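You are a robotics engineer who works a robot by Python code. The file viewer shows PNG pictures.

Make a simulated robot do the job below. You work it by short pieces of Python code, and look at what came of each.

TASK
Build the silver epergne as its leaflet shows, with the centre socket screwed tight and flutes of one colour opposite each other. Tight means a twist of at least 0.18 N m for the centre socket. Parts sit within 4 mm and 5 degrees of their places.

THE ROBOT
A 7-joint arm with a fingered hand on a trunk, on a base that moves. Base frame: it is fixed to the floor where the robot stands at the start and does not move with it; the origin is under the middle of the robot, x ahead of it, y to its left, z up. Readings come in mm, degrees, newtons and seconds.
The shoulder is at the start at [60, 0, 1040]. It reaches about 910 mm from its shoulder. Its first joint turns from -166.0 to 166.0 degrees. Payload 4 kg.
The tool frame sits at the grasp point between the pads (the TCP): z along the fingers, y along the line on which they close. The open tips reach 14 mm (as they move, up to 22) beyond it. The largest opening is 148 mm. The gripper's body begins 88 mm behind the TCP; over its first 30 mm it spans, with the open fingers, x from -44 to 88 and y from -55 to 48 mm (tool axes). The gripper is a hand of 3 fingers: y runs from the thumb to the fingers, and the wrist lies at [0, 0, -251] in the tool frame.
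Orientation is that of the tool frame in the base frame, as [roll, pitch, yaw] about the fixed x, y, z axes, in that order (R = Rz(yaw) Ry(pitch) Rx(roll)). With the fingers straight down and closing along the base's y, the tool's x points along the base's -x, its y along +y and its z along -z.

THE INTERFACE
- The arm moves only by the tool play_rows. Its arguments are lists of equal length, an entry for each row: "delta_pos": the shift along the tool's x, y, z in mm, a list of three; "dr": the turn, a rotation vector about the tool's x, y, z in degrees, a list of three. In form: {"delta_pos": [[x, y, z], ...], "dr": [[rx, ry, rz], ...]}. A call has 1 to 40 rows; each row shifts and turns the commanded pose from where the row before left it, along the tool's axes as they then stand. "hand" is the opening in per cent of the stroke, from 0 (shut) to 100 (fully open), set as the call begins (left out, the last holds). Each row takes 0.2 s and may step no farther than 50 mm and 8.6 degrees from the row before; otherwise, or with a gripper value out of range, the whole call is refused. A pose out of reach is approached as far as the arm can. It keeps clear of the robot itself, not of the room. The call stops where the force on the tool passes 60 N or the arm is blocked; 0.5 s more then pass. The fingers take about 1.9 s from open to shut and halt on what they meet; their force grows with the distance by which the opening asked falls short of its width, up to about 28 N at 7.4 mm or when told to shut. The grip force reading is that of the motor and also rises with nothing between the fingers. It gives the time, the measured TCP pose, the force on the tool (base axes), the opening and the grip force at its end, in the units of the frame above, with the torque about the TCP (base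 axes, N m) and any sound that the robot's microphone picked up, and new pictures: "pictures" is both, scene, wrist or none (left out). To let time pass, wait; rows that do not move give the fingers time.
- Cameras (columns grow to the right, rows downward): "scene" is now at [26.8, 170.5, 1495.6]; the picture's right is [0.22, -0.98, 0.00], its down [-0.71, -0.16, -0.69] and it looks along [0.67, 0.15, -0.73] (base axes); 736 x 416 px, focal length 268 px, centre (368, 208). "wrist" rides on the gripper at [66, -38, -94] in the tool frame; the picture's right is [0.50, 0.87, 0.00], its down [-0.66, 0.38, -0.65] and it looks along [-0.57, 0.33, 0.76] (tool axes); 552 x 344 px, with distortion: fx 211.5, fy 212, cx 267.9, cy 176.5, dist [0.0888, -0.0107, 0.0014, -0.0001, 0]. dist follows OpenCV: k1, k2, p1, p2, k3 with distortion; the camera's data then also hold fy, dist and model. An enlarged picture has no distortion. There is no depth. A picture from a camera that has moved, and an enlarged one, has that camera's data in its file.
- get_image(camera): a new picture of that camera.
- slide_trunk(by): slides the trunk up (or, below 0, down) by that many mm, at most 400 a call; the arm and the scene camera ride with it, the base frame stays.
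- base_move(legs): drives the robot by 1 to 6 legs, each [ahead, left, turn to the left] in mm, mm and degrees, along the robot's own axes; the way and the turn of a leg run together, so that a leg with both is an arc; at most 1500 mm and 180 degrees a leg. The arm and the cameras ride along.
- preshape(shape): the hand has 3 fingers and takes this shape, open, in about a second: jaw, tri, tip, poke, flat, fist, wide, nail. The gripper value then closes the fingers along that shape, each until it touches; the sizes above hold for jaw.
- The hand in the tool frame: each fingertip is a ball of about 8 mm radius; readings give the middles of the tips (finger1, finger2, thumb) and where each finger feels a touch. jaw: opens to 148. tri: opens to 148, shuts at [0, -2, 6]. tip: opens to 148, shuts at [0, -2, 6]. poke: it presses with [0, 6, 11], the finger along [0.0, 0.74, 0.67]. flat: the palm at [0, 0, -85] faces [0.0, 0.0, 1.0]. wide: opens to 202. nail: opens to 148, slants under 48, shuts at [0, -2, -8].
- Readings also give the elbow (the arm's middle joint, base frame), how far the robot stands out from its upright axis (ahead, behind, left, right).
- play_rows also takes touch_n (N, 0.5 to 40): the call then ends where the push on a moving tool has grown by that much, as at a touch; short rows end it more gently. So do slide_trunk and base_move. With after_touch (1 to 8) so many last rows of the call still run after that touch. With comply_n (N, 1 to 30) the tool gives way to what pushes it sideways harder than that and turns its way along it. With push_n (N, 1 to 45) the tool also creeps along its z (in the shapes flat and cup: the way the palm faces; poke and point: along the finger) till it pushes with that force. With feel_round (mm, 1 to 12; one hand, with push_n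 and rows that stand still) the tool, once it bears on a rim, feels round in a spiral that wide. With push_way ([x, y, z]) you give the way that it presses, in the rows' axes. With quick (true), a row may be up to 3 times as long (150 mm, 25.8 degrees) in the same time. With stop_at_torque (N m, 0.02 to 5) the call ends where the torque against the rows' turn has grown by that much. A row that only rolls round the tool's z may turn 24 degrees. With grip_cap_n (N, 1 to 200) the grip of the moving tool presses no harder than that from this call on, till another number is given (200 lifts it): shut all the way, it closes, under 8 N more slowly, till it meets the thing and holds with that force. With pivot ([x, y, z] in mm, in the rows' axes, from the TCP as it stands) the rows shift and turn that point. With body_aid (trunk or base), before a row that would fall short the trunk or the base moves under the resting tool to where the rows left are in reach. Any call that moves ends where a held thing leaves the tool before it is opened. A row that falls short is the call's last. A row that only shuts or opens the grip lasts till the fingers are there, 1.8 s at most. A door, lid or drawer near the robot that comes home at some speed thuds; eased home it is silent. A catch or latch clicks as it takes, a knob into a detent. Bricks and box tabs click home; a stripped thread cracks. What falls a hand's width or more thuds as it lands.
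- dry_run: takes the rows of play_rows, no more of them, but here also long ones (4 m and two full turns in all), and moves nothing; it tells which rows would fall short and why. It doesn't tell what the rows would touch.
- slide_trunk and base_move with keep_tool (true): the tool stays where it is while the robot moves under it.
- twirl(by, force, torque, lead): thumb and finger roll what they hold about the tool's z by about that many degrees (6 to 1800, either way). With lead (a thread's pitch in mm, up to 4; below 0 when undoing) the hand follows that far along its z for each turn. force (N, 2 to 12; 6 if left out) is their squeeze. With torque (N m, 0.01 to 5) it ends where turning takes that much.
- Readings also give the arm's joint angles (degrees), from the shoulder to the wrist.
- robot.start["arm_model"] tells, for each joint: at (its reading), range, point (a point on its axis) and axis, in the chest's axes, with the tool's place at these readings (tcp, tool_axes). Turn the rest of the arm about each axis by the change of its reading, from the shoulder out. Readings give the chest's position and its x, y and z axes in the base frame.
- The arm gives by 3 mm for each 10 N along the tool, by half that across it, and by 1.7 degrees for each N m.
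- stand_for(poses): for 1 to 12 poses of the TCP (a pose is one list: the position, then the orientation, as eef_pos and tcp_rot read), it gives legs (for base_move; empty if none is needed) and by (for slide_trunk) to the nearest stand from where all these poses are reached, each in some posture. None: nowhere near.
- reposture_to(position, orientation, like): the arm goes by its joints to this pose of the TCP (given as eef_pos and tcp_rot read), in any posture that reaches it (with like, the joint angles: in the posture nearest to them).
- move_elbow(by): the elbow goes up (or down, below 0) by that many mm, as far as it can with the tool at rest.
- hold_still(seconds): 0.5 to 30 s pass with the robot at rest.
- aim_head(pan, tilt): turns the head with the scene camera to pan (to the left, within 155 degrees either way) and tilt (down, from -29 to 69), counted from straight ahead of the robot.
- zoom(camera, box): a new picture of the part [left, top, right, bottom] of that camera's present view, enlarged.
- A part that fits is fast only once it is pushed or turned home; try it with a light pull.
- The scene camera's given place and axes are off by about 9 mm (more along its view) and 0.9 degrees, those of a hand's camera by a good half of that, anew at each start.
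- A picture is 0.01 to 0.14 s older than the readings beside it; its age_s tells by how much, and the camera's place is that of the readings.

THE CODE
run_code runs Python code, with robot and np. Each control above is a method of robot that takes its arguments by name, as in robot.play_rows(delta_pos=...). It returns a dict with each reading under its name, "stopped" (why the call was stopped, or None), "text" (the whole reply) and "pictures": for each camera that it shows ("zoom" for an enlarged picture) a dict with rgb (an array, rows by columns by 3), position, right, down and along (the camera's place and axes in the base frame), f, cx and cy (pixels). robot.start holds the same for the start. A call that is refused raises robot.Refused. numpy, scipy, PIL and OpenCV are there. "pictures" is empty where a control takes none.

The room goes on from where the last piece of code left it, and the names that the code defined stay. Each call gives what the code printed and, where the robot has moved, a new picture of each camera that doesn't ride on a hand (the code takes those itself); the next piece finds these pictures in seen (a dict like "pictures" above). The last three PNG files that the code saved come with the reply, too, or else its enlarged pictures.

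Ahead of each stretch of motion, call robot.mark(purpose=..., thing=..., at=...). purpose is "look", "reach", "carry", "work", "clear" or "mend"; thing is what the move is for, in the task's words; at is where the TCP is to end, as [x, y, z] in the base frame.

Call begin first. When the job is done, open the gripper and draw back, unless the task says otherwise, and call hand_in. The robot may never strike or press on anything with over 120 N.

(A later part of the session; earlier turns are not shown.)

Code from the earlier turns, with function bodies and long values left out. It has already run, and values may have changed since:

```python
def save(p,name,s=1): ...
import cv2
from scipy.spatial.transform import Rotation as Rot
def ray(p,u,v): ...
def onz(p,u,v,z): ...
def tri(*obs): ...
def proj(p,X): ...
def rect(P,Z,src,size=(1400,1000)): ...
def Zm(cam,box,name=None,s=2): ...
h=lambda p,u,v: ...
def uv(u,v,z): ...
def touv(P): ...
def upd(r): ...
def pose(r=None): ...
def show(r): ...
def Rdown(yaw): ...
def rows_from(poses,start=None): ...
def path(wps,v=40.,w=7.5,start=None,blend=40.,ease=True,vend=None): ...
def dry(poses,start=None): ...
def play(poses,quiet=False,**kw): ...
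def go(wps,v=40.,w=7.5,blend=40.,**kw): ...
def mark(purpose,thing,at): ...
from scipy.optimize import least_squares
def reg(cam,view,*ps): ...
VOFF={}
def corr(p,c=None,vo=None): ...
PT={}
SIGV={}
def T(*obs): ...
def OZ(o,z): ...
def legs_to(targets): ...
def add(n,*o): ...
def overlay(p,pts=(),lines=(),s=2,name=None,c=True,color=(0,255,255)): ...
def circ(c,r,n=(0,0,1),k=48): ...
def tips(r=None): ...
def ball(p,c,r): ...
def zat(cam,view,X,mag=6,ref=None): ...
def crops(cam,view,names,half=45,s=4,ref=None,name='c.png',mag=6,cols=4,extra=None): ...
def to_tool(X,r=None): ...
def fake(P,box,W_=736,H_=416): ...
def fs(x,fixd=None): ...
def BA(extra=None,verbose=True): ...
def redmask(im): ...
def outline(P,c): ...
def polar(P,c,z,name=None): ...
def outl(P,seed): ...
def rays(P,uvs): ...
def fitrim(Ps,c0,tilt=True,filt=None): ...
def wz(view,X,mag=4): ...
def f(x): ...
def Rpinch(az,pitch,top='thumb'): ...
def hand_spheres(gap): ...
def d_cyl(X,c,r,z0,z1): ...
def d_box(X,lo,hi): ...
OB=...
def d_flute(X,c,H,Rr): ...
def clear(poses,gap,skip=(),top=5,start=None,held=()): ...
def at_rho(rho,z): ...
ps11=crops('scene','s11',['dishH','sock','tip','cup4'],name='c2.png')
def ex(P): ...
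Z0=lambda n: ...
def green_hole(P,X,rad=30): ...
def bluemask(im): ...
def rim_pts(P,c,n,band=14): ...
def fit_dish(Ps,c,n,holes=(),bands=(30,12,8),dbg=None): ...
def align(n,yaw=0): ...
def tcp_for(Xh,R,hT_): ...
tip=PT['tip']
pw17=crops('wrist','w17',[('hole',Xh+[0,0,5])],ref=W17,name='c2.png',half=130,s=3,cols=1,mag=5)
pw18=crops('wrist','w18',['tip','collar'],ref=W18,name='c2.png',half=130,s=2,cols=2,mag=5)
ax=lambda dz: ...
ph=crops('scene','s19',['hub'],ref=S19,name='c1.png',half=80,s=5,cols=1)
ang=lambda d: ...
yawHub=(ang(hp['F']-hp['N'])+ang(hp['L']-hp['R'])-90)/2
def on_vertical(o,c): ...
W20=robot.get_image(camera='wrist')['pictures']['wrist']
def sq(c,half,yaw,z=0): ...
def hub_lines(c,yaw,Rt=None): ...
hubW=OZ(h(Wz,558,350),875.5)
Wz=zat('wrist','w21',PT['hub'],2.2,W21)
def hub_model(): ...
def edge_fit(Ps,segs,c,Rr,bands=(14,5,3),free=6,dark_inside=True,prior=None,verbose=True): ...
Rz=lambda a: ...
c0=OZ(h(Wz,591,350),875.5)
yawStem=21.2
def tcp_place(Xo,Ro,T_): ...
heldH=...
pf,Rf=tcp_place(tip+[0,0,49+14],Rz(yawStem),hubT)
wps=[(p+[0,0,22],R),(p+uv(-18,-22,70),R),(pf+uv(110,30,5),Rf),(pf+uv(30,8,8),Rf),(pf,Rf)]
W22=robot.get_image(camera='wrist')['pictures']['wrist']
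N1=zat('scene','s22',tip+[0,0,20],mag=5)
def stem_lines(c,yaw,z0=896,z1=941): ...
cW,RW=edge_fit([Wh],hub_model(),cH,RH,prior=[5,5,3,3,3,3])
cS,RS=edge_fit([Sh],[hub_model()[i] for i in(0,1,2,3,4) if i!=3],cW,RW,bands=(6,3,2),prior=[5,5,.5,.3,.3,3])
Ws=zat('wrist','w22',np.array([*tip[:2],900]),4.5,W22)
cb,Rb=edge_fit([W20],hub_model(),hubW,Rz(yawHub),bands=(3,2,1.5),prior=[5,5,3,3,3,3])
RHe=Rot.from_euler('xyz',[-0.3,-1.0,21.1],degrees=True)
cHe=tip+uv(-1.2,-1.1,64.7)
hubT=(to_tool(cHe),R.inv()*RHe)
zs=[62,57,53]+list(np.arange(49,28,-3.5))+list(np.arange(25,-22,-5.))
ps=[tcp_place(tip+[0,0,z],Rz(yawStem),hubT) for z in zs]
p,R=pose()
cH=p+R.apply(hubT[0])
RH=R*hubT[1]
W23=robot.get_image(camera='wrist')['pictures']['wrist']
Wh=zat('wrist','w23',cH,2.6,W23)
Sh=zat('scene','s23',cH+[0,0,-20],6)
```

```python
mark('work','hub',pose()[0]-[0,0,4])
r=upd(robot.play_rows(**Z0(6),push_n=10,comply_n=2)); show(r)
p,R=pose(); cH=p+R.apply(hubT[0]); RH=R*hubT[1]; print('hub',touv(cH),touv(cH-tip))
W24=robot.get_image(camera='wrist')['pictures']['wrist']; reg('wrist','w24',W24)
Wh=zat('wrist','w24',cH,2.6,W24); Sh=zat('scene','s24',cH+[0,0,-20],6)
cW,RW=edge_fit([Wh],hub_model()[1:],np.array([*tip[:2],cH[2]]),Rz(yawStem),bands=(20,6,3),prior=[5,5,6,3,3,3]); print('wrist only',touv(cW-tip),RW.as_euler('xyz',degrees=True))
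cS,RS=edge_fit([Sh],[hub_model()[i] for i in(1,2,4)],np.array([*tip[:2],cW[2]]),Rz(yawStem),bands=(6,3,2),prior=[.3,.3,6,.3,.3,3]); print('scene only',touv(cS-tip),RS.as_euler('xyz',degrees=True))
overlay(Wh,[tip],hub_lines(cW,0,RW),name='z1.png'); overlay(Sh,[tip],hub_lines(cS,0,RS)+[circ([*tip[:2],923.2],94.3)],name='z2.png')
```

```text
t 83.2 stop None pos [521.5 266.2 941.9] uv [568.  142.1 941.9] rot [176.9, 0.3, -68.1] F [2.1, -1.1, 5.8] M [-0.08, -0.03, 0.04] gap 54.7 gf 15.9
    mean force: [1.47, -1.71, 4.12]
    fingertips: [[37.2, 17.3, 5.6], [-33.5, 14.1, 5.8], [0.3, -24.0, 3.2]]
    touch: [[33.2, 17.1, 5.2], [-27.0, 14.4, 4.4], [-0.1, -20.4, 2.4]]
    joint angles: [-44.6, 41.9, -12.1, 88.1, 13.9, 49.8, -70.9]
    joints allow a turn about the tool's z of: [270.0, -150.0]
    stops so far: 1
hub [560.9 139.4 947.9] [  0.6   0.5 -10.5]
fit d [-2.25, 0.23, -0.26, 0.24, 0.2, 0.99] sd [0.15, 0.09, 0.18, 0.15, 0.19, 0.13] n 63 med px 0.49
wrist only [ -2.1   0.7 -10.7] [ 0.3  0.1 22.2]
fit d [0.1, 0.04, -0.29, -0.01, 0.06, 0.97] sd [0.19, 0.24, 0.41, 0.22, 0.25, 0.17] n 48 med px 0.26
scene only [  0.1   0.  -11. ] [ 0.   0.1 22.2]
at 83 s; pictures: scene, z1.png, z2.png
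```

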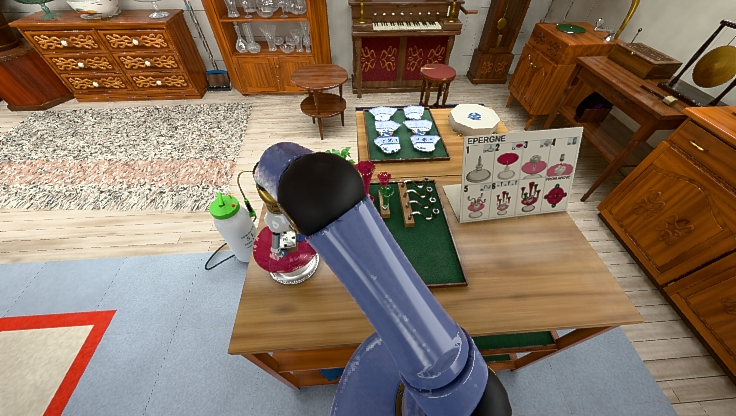

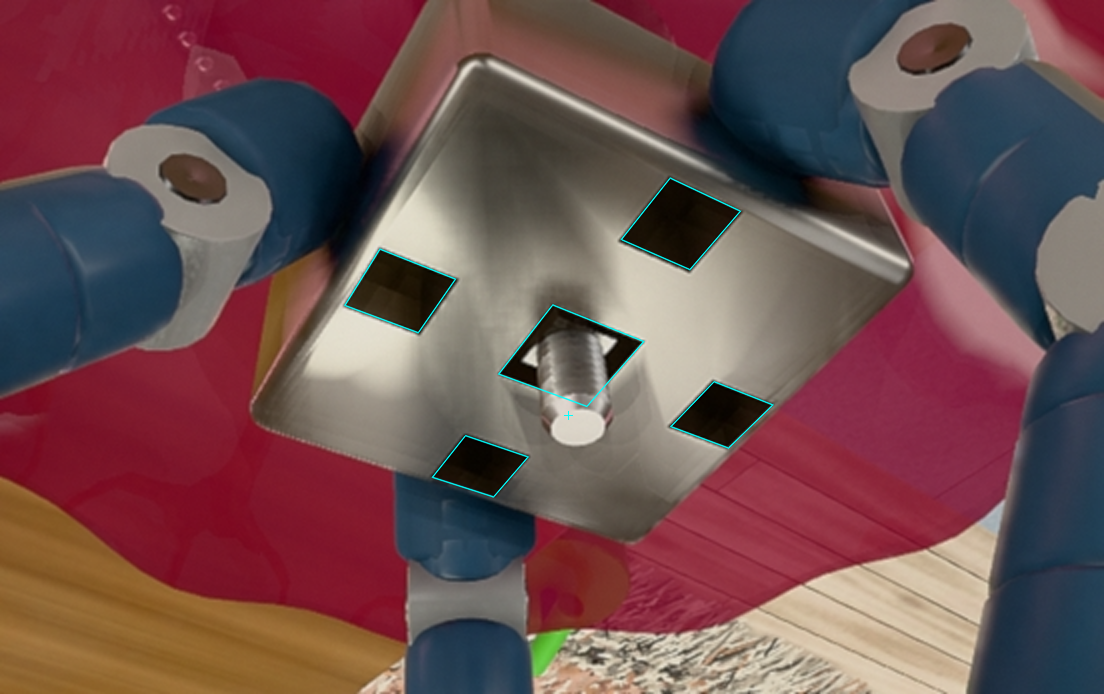

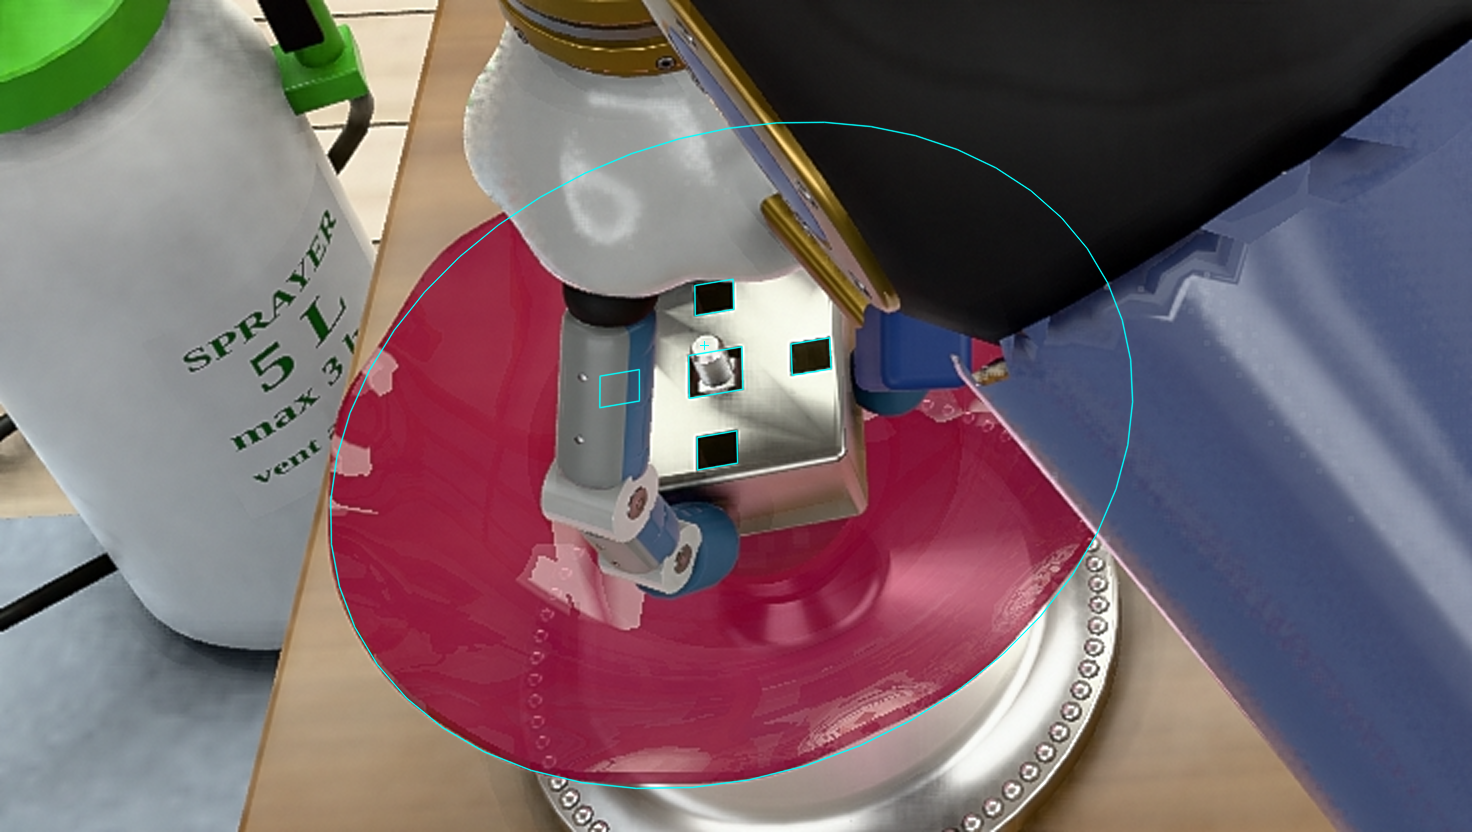

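```python
HUB=np.array([tip[0],tip[1],tip[2]-11]); yawH=22.0
OB['hub']=lambda X:d_cyl(X,HUB,38,920,947.5)
PT['sock']=OZ(ps11(530,146),PT['sock_0'][2]); print(touv(PT['sock']))
p,R=pose()
mark('clear','hub',p+[0,0,50])
r=play([(p+[0,0,-.0],R),(p+[0,0,2],R),(p+[0,0,12],R),(p+[0,0,32],R),(p+uv(8,-2,52),R)],hand=42,quiet=True)
gS=PT['sock']+[0,0,-6]
mark('reach','centre socket',gS)
r=upd(robot.preshape(shape='tip')); show(r)
Rs_=Rdown(104)
ps=path([(uv(700,100,1000),Rs_),(gS+uv(-15,3,85),Rs_),(gS+[0,0,38],Rs_)],v=38,blend=50); print(len(ps),dry(ps)); clear(ps,148)
r=play(ps,hand=29)
W25=robot.get_image(camera='wrist')['pictures']['wrist']; reg('wrist','w25',W25); save(W25,'w.png',2)
def sock_lines(c,n=(0,0,1)):
    n=np.array(n,float); return [circ(c,12.5,n),circ(c,9.6,n),circ(c-27*n,14,n),circ(c-39*n,14,n)]
Wz=zat('wrist','w25',PT['sock']-[0,0,15],3.5,W25); overlay(Wz,[PT['sock']],sock_lines(PT['sock']),name='z1.png')
Sh=zat('scene','s25',HUB+[0,0,-20],6); overlay(Sh,[tip],hub_lines(HUB,yawH),name='z2.png')
```

```text
[849.7  58.2 865.3]
t 86.6 stop None pos [529.4 266.4 987.9] uv [575.8 140.5 987.9] rot [177.0, 0.3, -68.1] F [0.1, -0.3, -0.1] M [0.06, 0.01, -0.03] gap 140.0 gf 0.0
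    fingertips: [[70.1, 40.5, 6.0], [-70.4, 39.8, 6.1], [-0.6, -80.8, 5.8]]
    joint angles: [-44.5, 36.8, -12.5, 87.8, 12.2, 55.0, -70.0]
    stops so far: 1
11 every row is in reach
fingertips at the last pose, as now bent (base frame): [[792.0, 169.0, 893.0], [760.0, 306.0, 892.0], [895.0, 267.0, 892.0]]
clear [((34.9, 'f2', 2), 'hub'), ((43.2, 'th', 1), 'dish'), ((46.2, 'f2', 2), 'stem'), ((50.1, 'cam', 11), 'plate'), ((53.8, 'th', 11), 'trayR')]
t 89.3 stop None pos [814.5 247.2 898.6] uv [849.2  57.6 898.6] rot [-179.9, -0.2, -76.1] F [-0.6, -0.5, 0.6] M [-0.03, -0.02, 0.02] gap 42.1 gf 0.1
    fingertips: [[25.4, 14.1, 6.4], [-25.0, 15.1, 5.9], [-0.2, -29.6, 5.7]]
    joint angles: [-22.0, 24.8, -15.8, 132.6, 15.8, 24.4, -96.4]
    joints allow a turn about the tool's z of: [320.0, -150.0]
    stops so far: 1
at 89 s; pictures: scene, w.png, z1.png, z2.png
```

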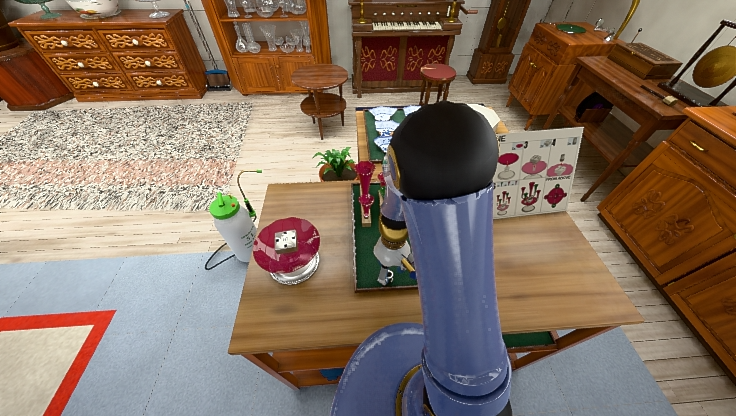

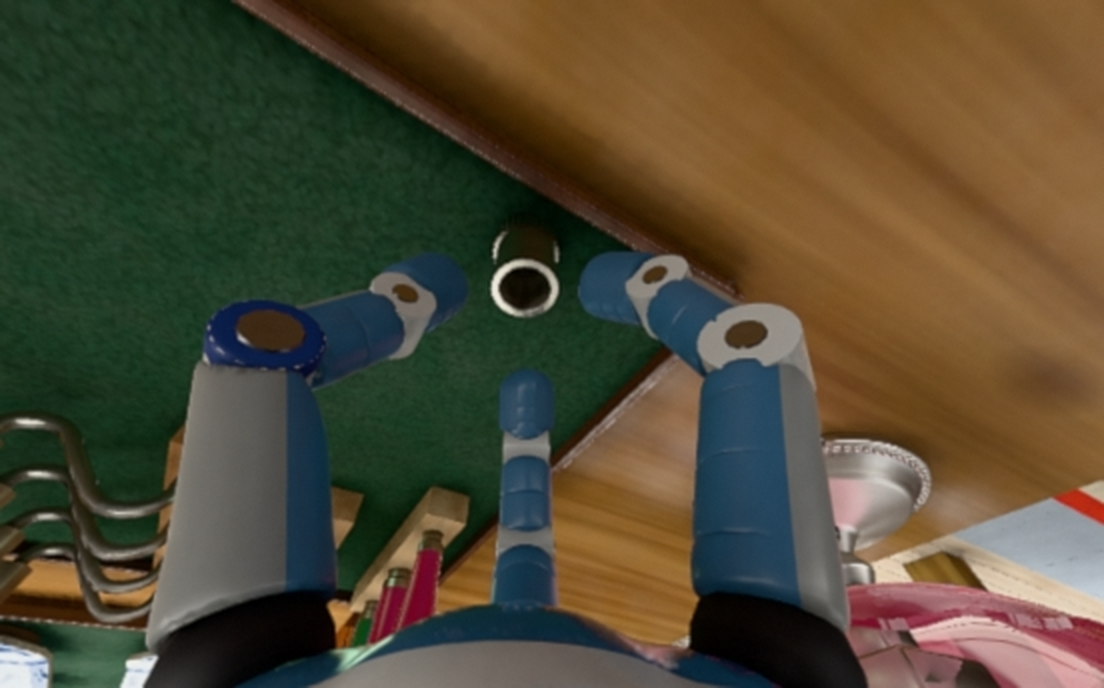

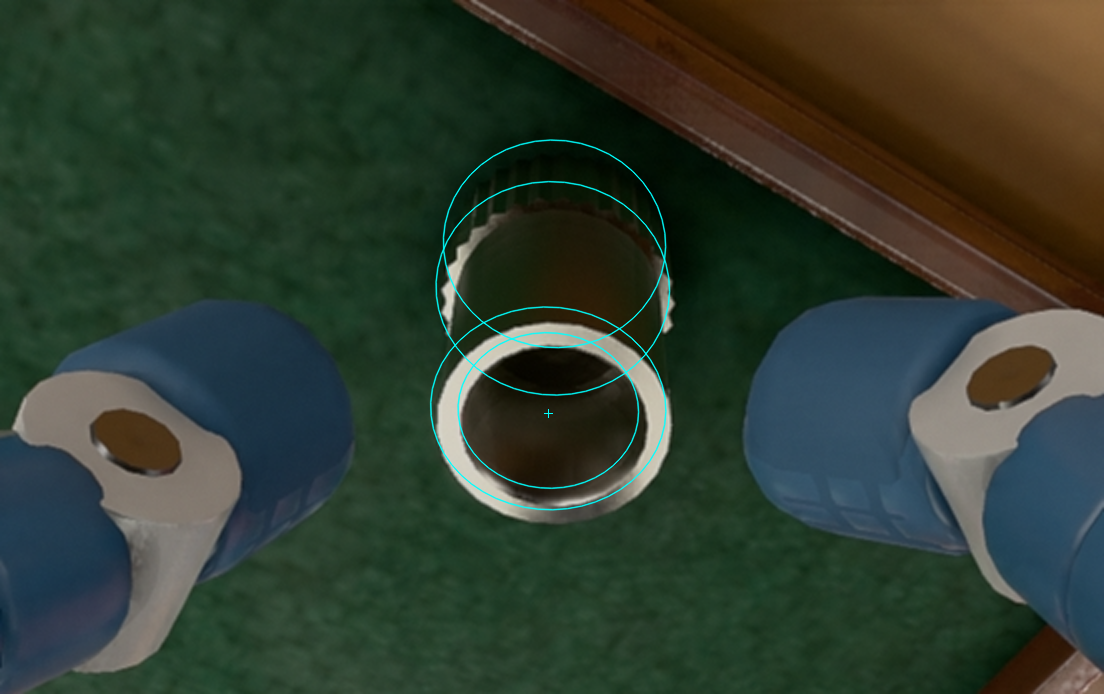

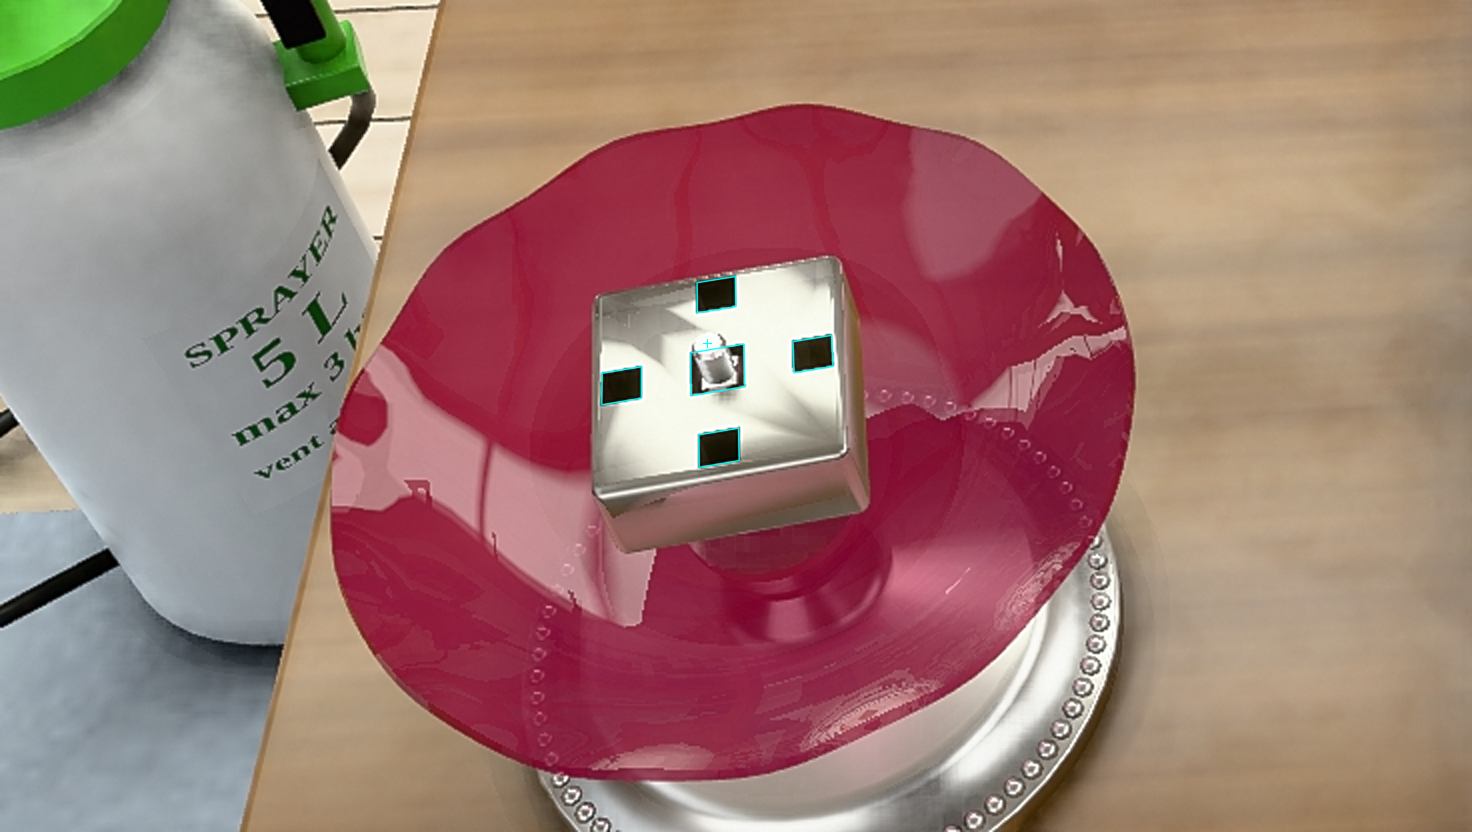

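```python
ss=crops('scene','s25',['sock'],name='c1.png',half=45,s=5,cols=1)
add('sockB',h(Wz,555,428)+(1.5,),ps11(530,146))
add('tip',h(Wh,578,428)+(1.5,),pw18(288,234,2.5),pw17(518,327,2.5)); add('collar',pw18(810,232,4),h(Ws,555,304)+(2,))
add('hubB',(W20,*proj(corr(W20),cb)[0],.3),ph(398,406))
PT['sockB']=PT['sock'].copy();PT['hubB']=PT['hub'].copy()
ex0=ex
def ex1(P): return ex0(P)+[(P['sockB'][2]-P['sock_0'][2])/.2,(P['hubB'][2]-P['hubC_0'][2])/.2]
for v in('w17','w18'): SIGV[v]=[1,1,1,.15,.15,.15]
for v in('w20','w22','w24','w25','w6','w11','w10'): SIGV[v]=[.5,.5,.5,.1,.1,.1]
BA(ex1,['tip','sockB','hubB','w17','w18','w20','w22','w24','w25','w6','w11','w5','w10'])
```

```text
tip [514.  261.1 959.9] uv [559.6 138.8 959.9] sd [0.5 0.6 0.8] res [0.1 0.3 0.2 0.2 0.1 0.1 0.1 0.  0.1 0.2 0.  0.1]
sockB [814.2 247.9 866.4] uv [849.1  58.4 866.4] sd [0.6 0.7 0.9] res [0.2 0.1]
hubB [700.3 396.  876.7] uv [771.5 228.3 876.7] sd [0.7 0.9 0.9] res [0. 0.]
cost 144 235 cal [5.34, -3.38, 11.79, 0.54, -0.1, -0.87] [2.65, -0.75, -12.78, -0.2, 0.22, -0.03] sdw [0.49, 0.5, 1.17, 0.07, 0.07, 0.08]
{'w10': [-0.15, 0.21, 0.27, 0.05, 0.05, -0.01], 'w11': [-0.08, 0.09, 0.24, 0.03, 0.03, -0.0], 'w17': [0.19, -0.07, -0.59, -0.03, -0.04, -0.0], 'w18': [0.88, 0.13, -0.87, -0.03, -0.09, -0.04], 'w20': [0.11, -0.01, -0.05, -0.0, -0.01, -0.01], 'w22': [-0.46, 0.2, 0.18, 0.04, 0.08, 0.0], 'w24': [0.25, -0.01, -0.25, -0.01, -0.03, -0.01], 'w25': [0.36, -0.19, -0.24, -0.03, -0.04, -0.01], 'w5': [-0.12, -0.03, 0.13, 0.01, 0.04, 0.02], 'w6': [0.3, -0.21, 0.3, -0.03, 0.07, -0.04]}
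at 89 s; pictures: c1.png
```

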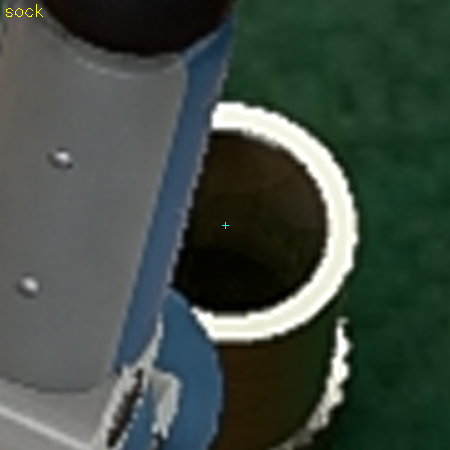

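```python
tip=PT['tip'].copy(); HUB=tip-[0,0,11]
p,R=pose(); gS=PT['sockB']+[0,0,-4]+uv(-.2,.1,0)
r=go([(gS+[0,0,18],Rs_),(gS,Rs_)],v=13,blend=8,quiet=True)
r=upd(robot.play_rows(**Z0(1),hand=0,grip_cap_n=10)); show(r)
W26=robot.get_image(camera='wrist')['pictures']['wrist']; reg('wrist','w26',W26)
p,R=pose(); cS=p+R.apply([0,0,-4]); print(touv(cS-PT['sockB']))
Wz=zat('wrist','w26',cS-[0,0,15],3.2,W26); overlay(Wz,[cS],sock_lines(cS),name='z1.png')
```

```text
t 92.2 stop None pos [815.2 249.5 861.3] uv [850.4  59.7 861.3] rot [-179.9, -0.1, -76.1] F [-0.1, 0.4, -0.6] M [0.02, -0.02, 0.0] gap 18.7 gf 6.5
    mean force: [-0.19, -0.02, 0.3]
    fingertips: [[15.0, 8.5, 6.2], [-14.2, 9.7, 6.5], [0.4, -18.0, 6.2]]
    touch: [[10.7, 5.2, 5.4], [-11.3, 5.2, 5.7], [-0.4, -11.7, 6.0]]
    joint angles: [-17.9, 31.1, -11.3, 132.2, 18.6, 18.2, -99.1]
    joints allow a turn about the tool's z of: [320.0, -150.0]
    stops so far: 1
[ 1.3  1.4 -1.1]
at 92 s; pictures: scene, z1.png
```

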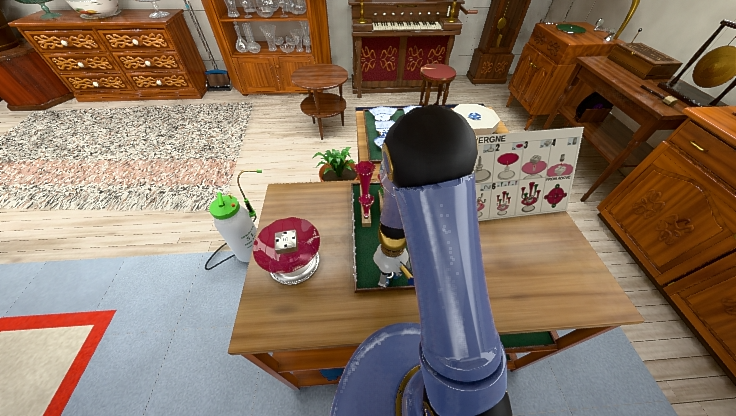

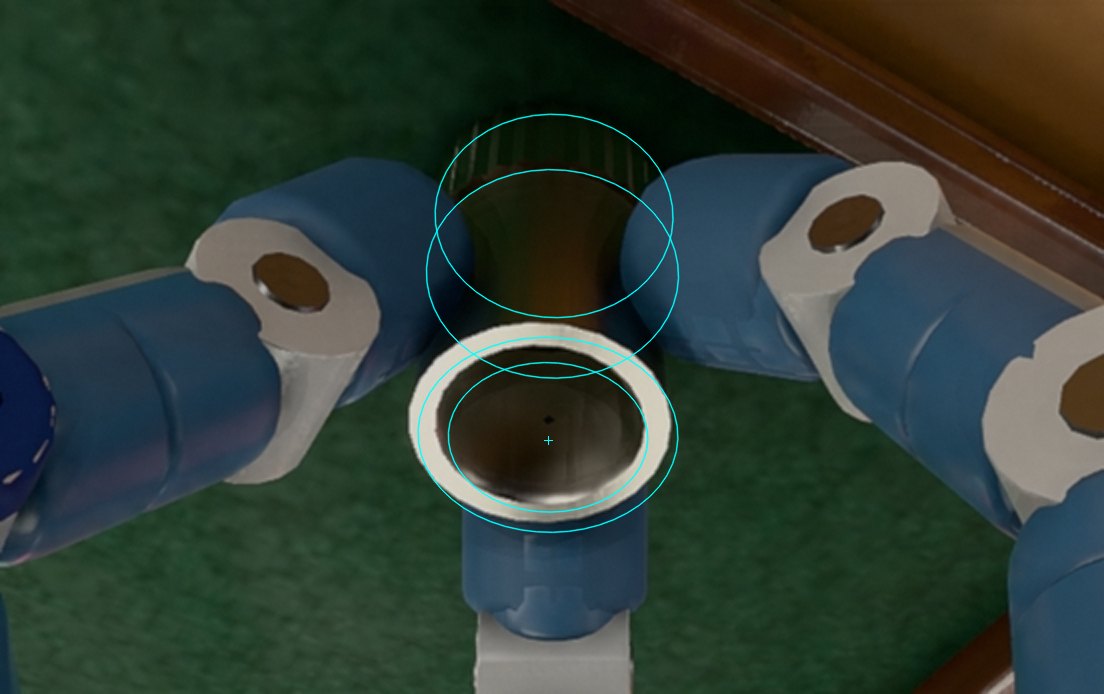

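```python
p,R=pose(); sockT=to_tool(OZ(h(Wz,540,427),p[2]+3.4)); print(sockT)
Rs2=Rdown(122)
pf=tip+[0,0,39+9]-Rs2.apply(sockT)
held=[(sockT+[0,0,25],14.5,'sock')]
ps=path([(p+[0,0,30],R),(uv(770,85,975),Rdown(110)),(pf+uv(70,-15,12),Rs2),(pf+uv(15,-3,8),Rs2),(pf,Rs2)],v=36,blend=45); print(len(ps),dry(ps)); clear(ps,20,skip=('sock',),held=held)
mark('carry','centre socket',pf-[0,0,12])
r=play(ps)
W27=robot.get_image(camera='wrist')['pictures']['wrist']; reg('wrist','w27',W27)
p,R=pose(); cS=p+R.apply(sockT)
Wz=zat('wrist','w27',cS-[0,0,35],2.6,W27); overlay(Wz,[cS,tip],sock_lines(cS)+hub_lines(HUB,yawH),name='z1.png')
Sh=zat('scene','s27',cS-[0,0,35],6); overlay(Sh,[cS,tip],sock_lines(cS)+hub_lines(HUB,yawH),name='z2.png')
```

```text
[ 0.7 -1.2 -3.4]
13 every row is in reach
fingertips at the last pose, as now bent (base frame): [[514.0, 242.0, 1000.0], [497.0, 267.0, 1000.0], [528.0, 269.0, 1000.0]]
clear [((3.6, 'sock', 1), 'trayfloor'), ((10.4, 'sock', 13), 'stem'), ((14.8, 'sock', 1), 'trayR'), ((17.1, 'sock', 1), 'table'), ((20.9, 'sock', 13), 'hub')]
t 95.4 stop None pos [ 512.4  258.2 1005.7] uv [ 557.3  136.3 1005.7] rot [179.6, 0.2, -57.8] F [-0.6, 0.0, -0.9] M [-0.02, -0.02, -0.01] gap 18.9 gf 9.8
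    fingertips: [[13.9, 7.9, 6.1], [-14.2, 9.7, 6.5], [0.4, -18.0, 6.2]]
    touch: [[9.9, 4.7, 5.7], [-11.2, 5.6, 6.1], [-0.4, -11.9, 6.3]]
    joint angles: [-47.2, 37.6, -12.5, 82.6, 9.0, 60.4, -75.2]
    joints allow a turn about the tool's z of: [280.0, -140.0]
    stops so far: 1
at 95 s; pictures: scene, z1.png, z2.png
```

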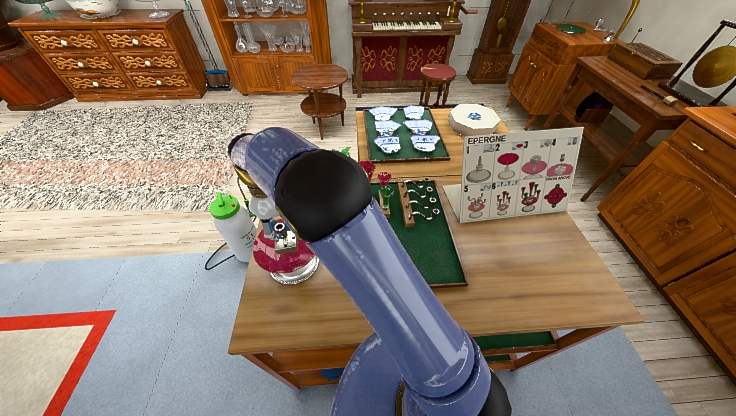

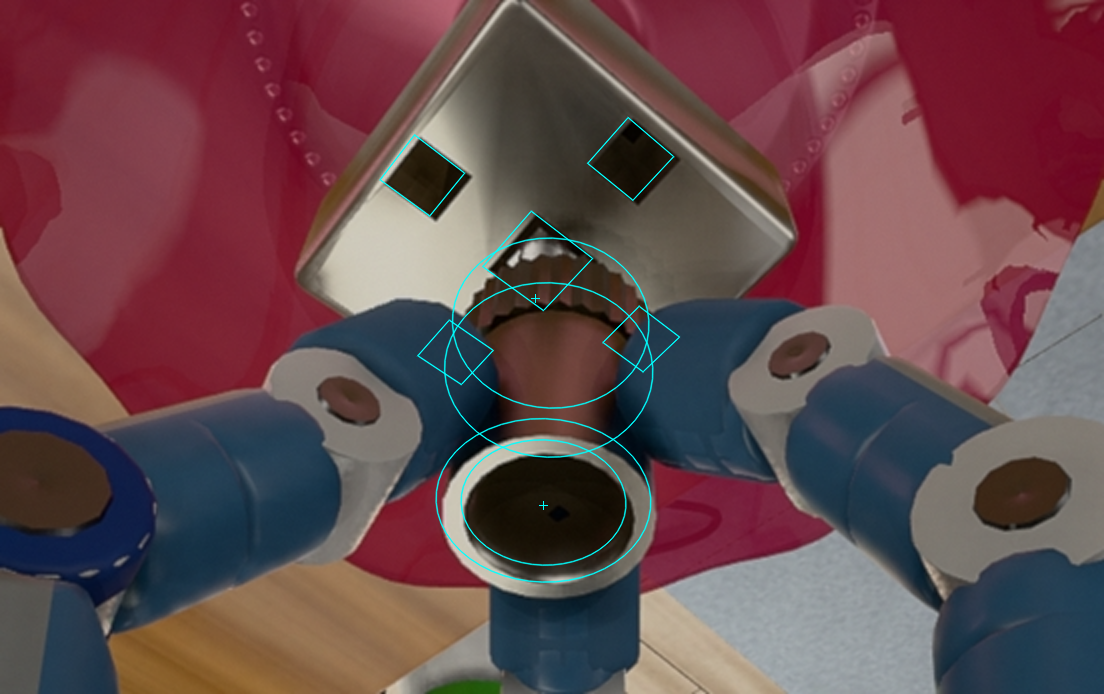

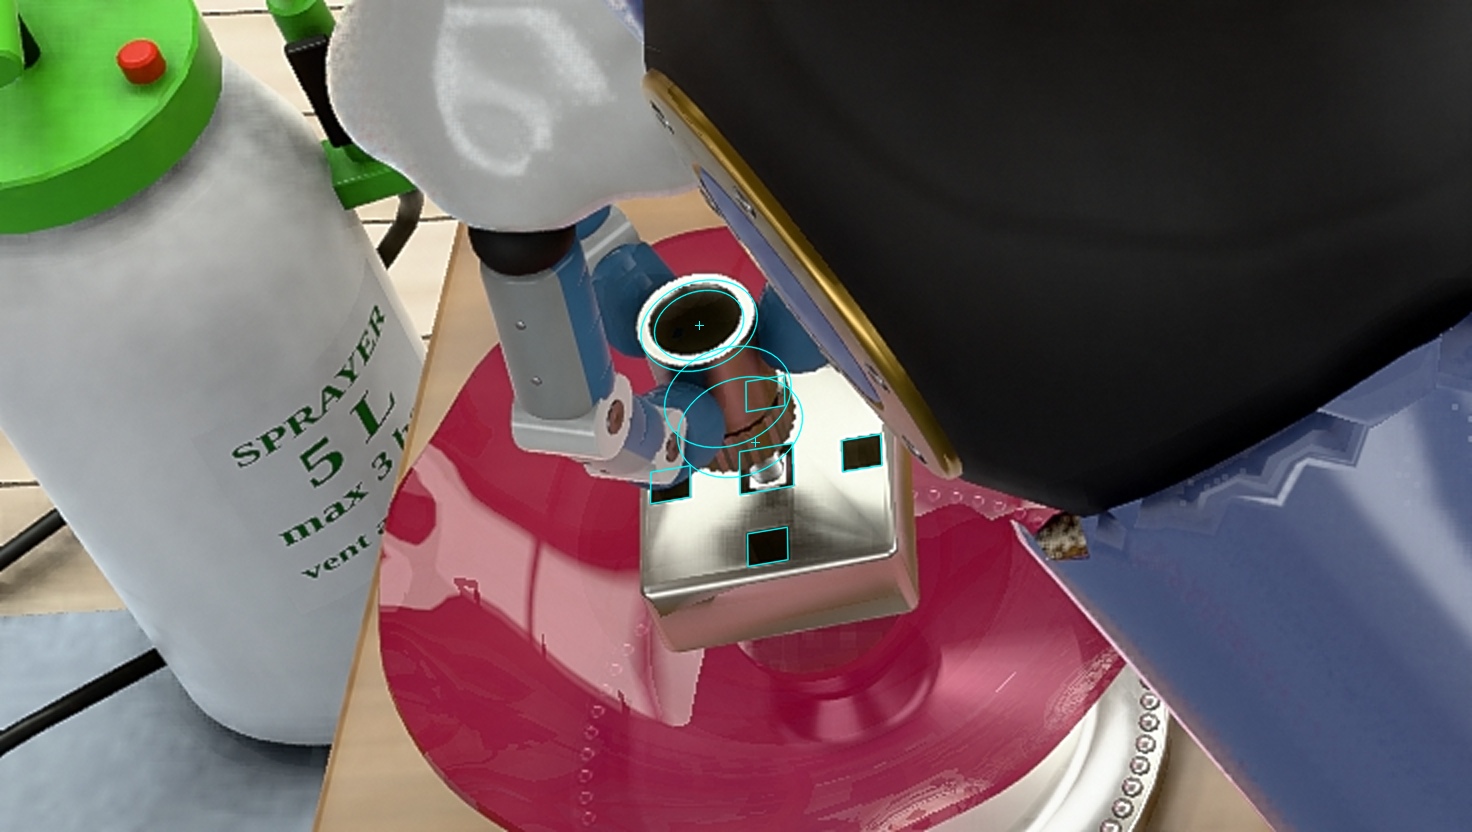

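```python
def ring(r,k=28,z=0): 
    t=np.arange(k)*2*np.pi/k; return np.stack([r*np.cos(t)/np.cos(np.pi/k),r*np.sin(t)/np.cos(np.pi/k),np.full(k,z)],1)
def register(P,holes,c=None,bands=(10,4,2.5)):
    c=HUB if c is None else c
    VOFF.pop(P['view'],None)
    cW,RW=edge_fit([P],[hub_model()[i] for i in holes],c,Rz(yawH),bands=bands,prior=[4,4,.7,.05,.05,.05],verbose=False)
    VOFF[P['view']]=np.r_[c-cW,0,0,0]; print(P['view'],'view offset uv',np.round(touv(c-cW),2).tolist())
register(Wz,[1,4]); register(Sh,[1,4],bands=(4,2))
Xs,Xuv,e=T(h(Wz,549,521),h(Sh,698,321)); print('top - tip',touv(Xs-tip),e)
c1,R1=edge_fit([Wz,Sh],[ring(9.9)],Xs,Rz(0),bands=(6,3,2),prior=[3,3,3,4,4,.01]); print(touv(c1-tip),R1.as_rotvec(degrees=True))
c2,R2=edge_fit([Wz,Sh],[ring(12.5)],Xs,Rz(0),bands=(5,3,2),prior=[3,3,3,4,4,.01],dark_inside=False); print(touv(c2-tip),R2.as_rotvec(degrees=True))
n=R2.apply([0,0,1]); overlay(Wz,[c2],sock_lines(c2,n)+hub_lines(HUB,yawH),name='z1.png'); overlay(Sh,[c2,tip],sock_lines(c2,n),name='z2.png')
```

```text
w27 view offset uv [0.61, 0.81, -1.43]
s27 view offset uv [-0.21, 0.21, -0.35]
top - tip [-1.1 -2.1 49.9] [0.1 0.1]
fit d [-0.81, 0.5, -0.66, -0.42, 1.19, -0.0] sd [0.14, 0.1, 0.21, 0.44, 0.46, 0.01] n 50 med px 0.22
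[-1.7 -1.5 49.3] [-0.4  1.2 -0. ]
fit d [-0.84, 0.57, -0.78, -0.34, 0.72, 0.0] sd [0.15, 0.1, 0.2, 0.31, 0.32, 0.01] n 56 med px 0.26
[-1.7 -1.4 49.2] [-0.3  0.7  0. ]
at 95 s; pictures: z1.png, z2.png
```

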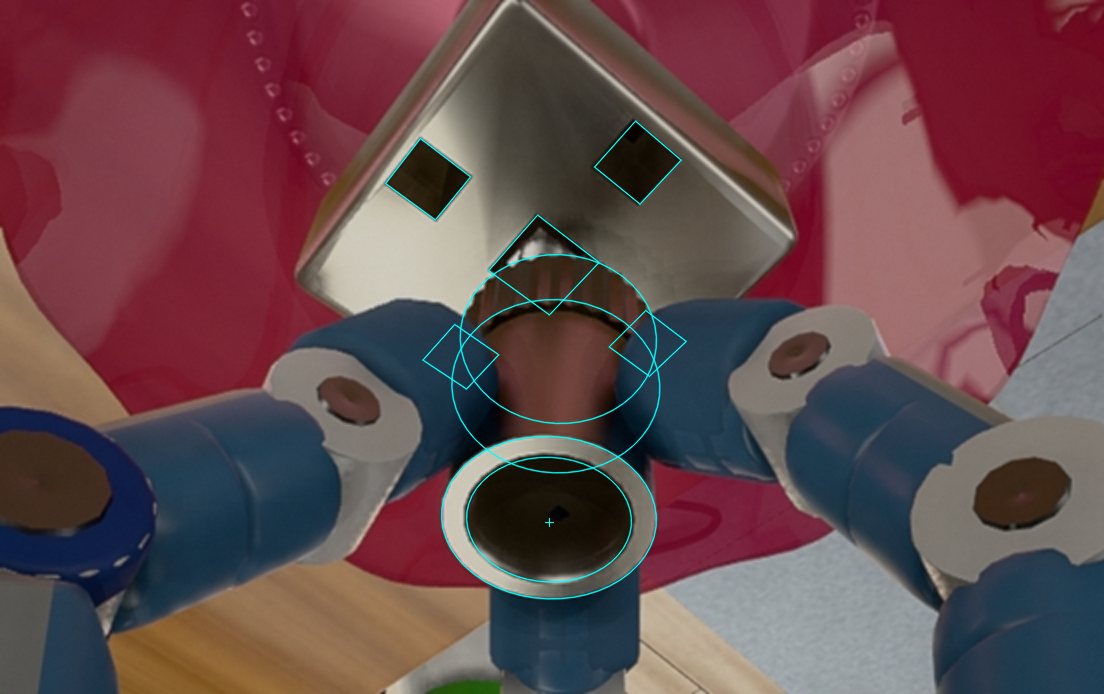

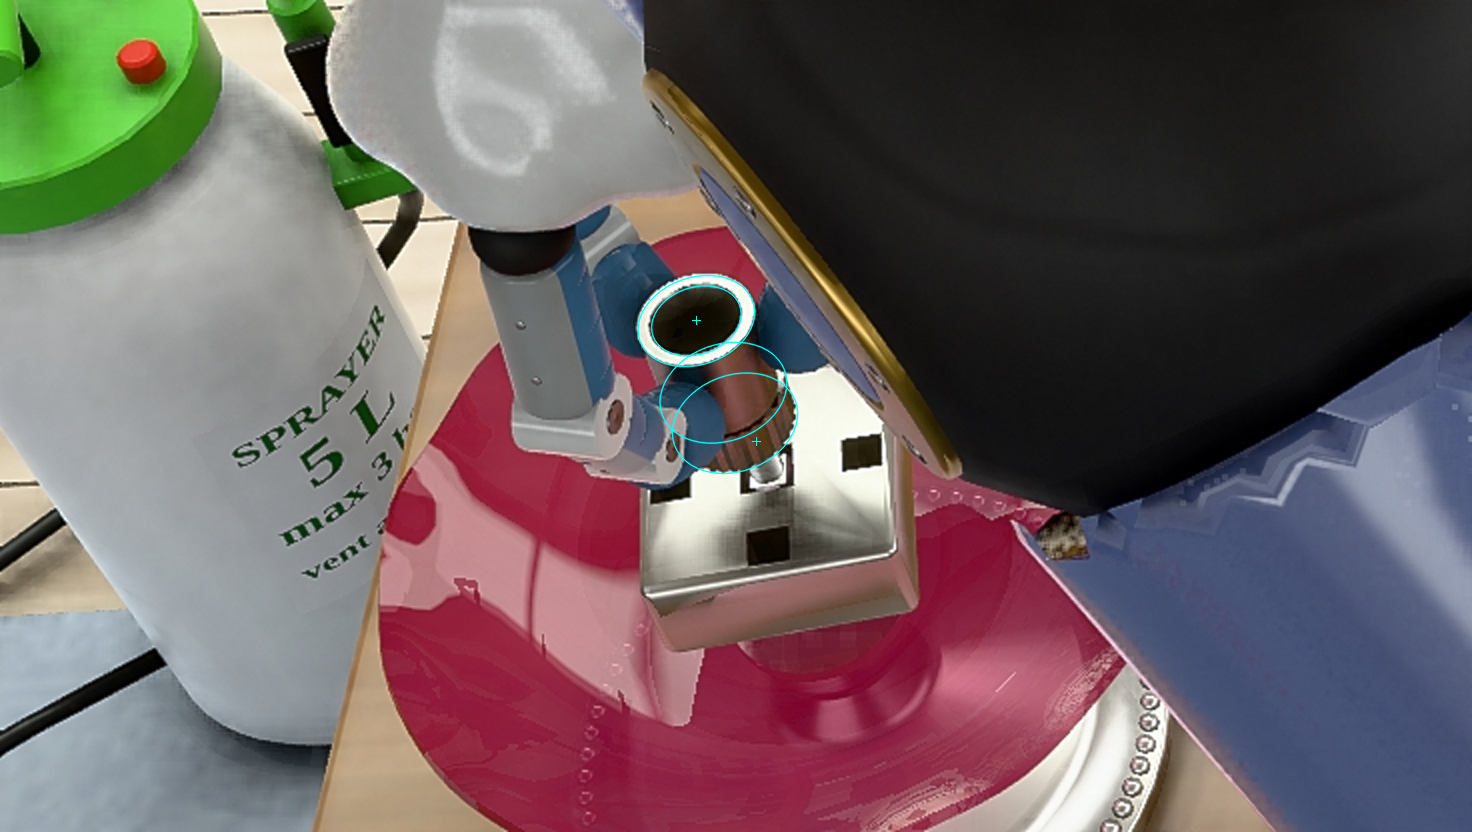

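```python
p,R=pose(); Rv=Rdown(122.2); 
sT=to_tool(c2-39*n); bot=c2-39*n; print(touv(bot-tip))
ps=[(np.array([tip[0],tip[1],bot[2]-d])-Rv.apply(sT),Rv) for d in (2,5,7.5,9.5,11,12.5,14,15.5,17,18.5,20,21.5)]
r=play(ps,touch_n=2)
def sock_check(view):
    p,R=pose(); cS=p+R.apply(sT)+[0,0,39]
    W=robot.get_image(camera='wrist')['pictures']['wrist']; reg('wrist',view,W)
    Wz=zat('wrist',view,cS-[0,0,25],2.6,W); Sh=zat('scene','s'+view,cS-[0,0,25],6)
    register(Wz,[1,4]); 
    c2,R2=edge_fit([Wz,Sh],[ring(12.5)],cS,Rz(0),bands=(12,5,2),prior=[3,3,5,4,4,.01],dark_inside=False); n=R2.apply([0,0,1]); print('top-tip',touv(c2-tip),'gap to hub',round(c2[2]-39-HUB[2],1),'tilt',R2.as_rotvec(degrees=True))
    overlay(Wz,[c2],sock_lines(c2,n)+hub_lines(HUB,yawH),name='z1.png'); overlay(Sh,[c2],sock_lines(c2,n)+hub_lines(HUB,yawH),name='z2.png'); return c2,R2
c2,R2=sock_check('w28')
```

```text
[-2.3 -1.5 10.2]
t 97.8 stop stopped in row 10: the force on the tool changed by as much as was asked; the commanded pose now lies on the row's line, as far along as the tool got pos [513.6 259.6 990.7] uv [558.8 137.4 990.7] rot [-179.8, 0.0, -57.9] F [0.3, -1.4, -2.4] M [0.0, -0.04, -0.01] gap 18.8 gf 10.5
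    fingertips: [[15.7, 8.1, 6.1], [-15.8, 7.9, 5.7], [0.4, -18.0, 6.2]]
    touch: [[9.7, 5.1, 6.0], [-10.7, 4.6, 5.7], [0.1, -13.0, 6.2]]
    joint angles: [-46.9, 39.1, -12.3, 83.1, 8.8, 58.8, -75.2]
    joints allow a turn about the tool's z of: [280.0, -140.0]
    stops so far: 1
    stopped in row 10: the force on the tool changed by as much as was asked; the commanded pose now lies on the row's line, as far along as the tool got
w28 view offset uv [-0.96, 1.48, -2.06]
fit d [0.35, 0.59, -1.21, -0.22, -0.24, -0.0] sd [0.15, 0.1, 0.21, 0.32, 0.3, 0.01] n 56 med px 0.28
top-tip [ 0.1  0.1 33. ] gap to hub 5.0 tilt [-0.2 -0.2 -0. ]
at 98 s; pictures: scene, z1.png, z2.png
```

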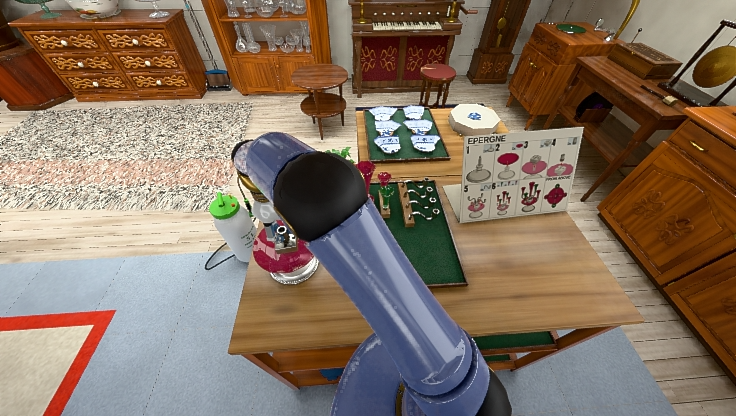

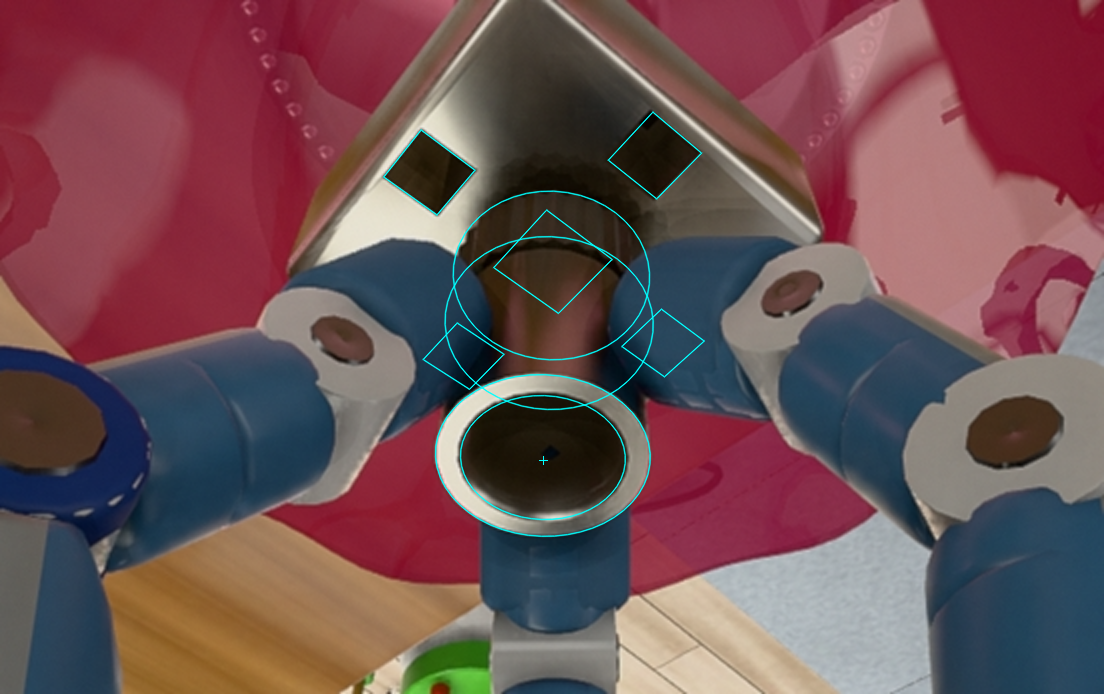

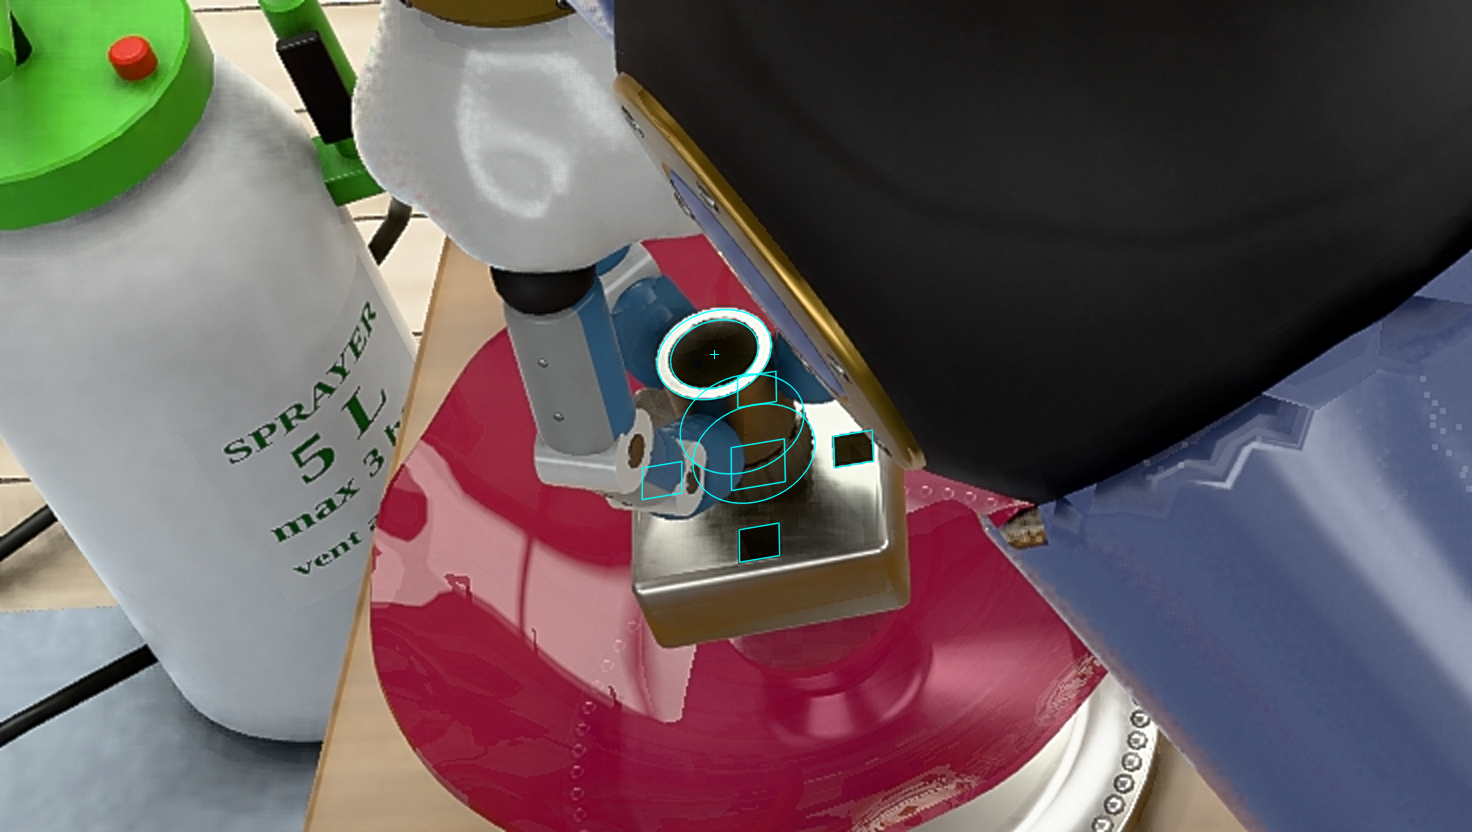

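```python
mark('work','centre socket',pose()[0]-[0,0,5])
r=upd(robot.twirl(by=1800,force=8,torque=0.23,lead=1.25)); show(r)
c2,R2=sock_check('w29')
```

```text
t 159.2 stop None pos [513.2 260.7 984.8] uv [558.7 138.6 984.8] rot [-179.9, -0.3, 41.0] F [0.6, 0.1, 0.2] M [0.01, 0.02, 0.0] gap 27.5 gf 0.1
    mean force: [-0.13, 0.19, -0.52]
    fingertips: [[18.4, 11.3, 5.8], [-20.0, 11.4, 5.6], [-0.3, -22.1, 6.2]]
    joint angles: [-63.0, 44.8, -38.3, 83.2, 29.2, 62.3, 172.4]
    stops so far: 1
    fingers rolled: 1160.0
    strokes: 7
w29 view offset uv [-1.79, -0.05, -2.38]
fit d [0.78, -1.38, -1.79, 6.03, -3.77, -0.0] sd [0.12, 0.31, 0.41, 0.56, 0.72, 0.01] n 17 med px 0.39
top-tip [-1.2 -1.5 26.5] gap to hub -1.5 tilt [ 6.  -3.8 -0. ]
at 159 s; pictures: scene, z1.png, z2.png
```

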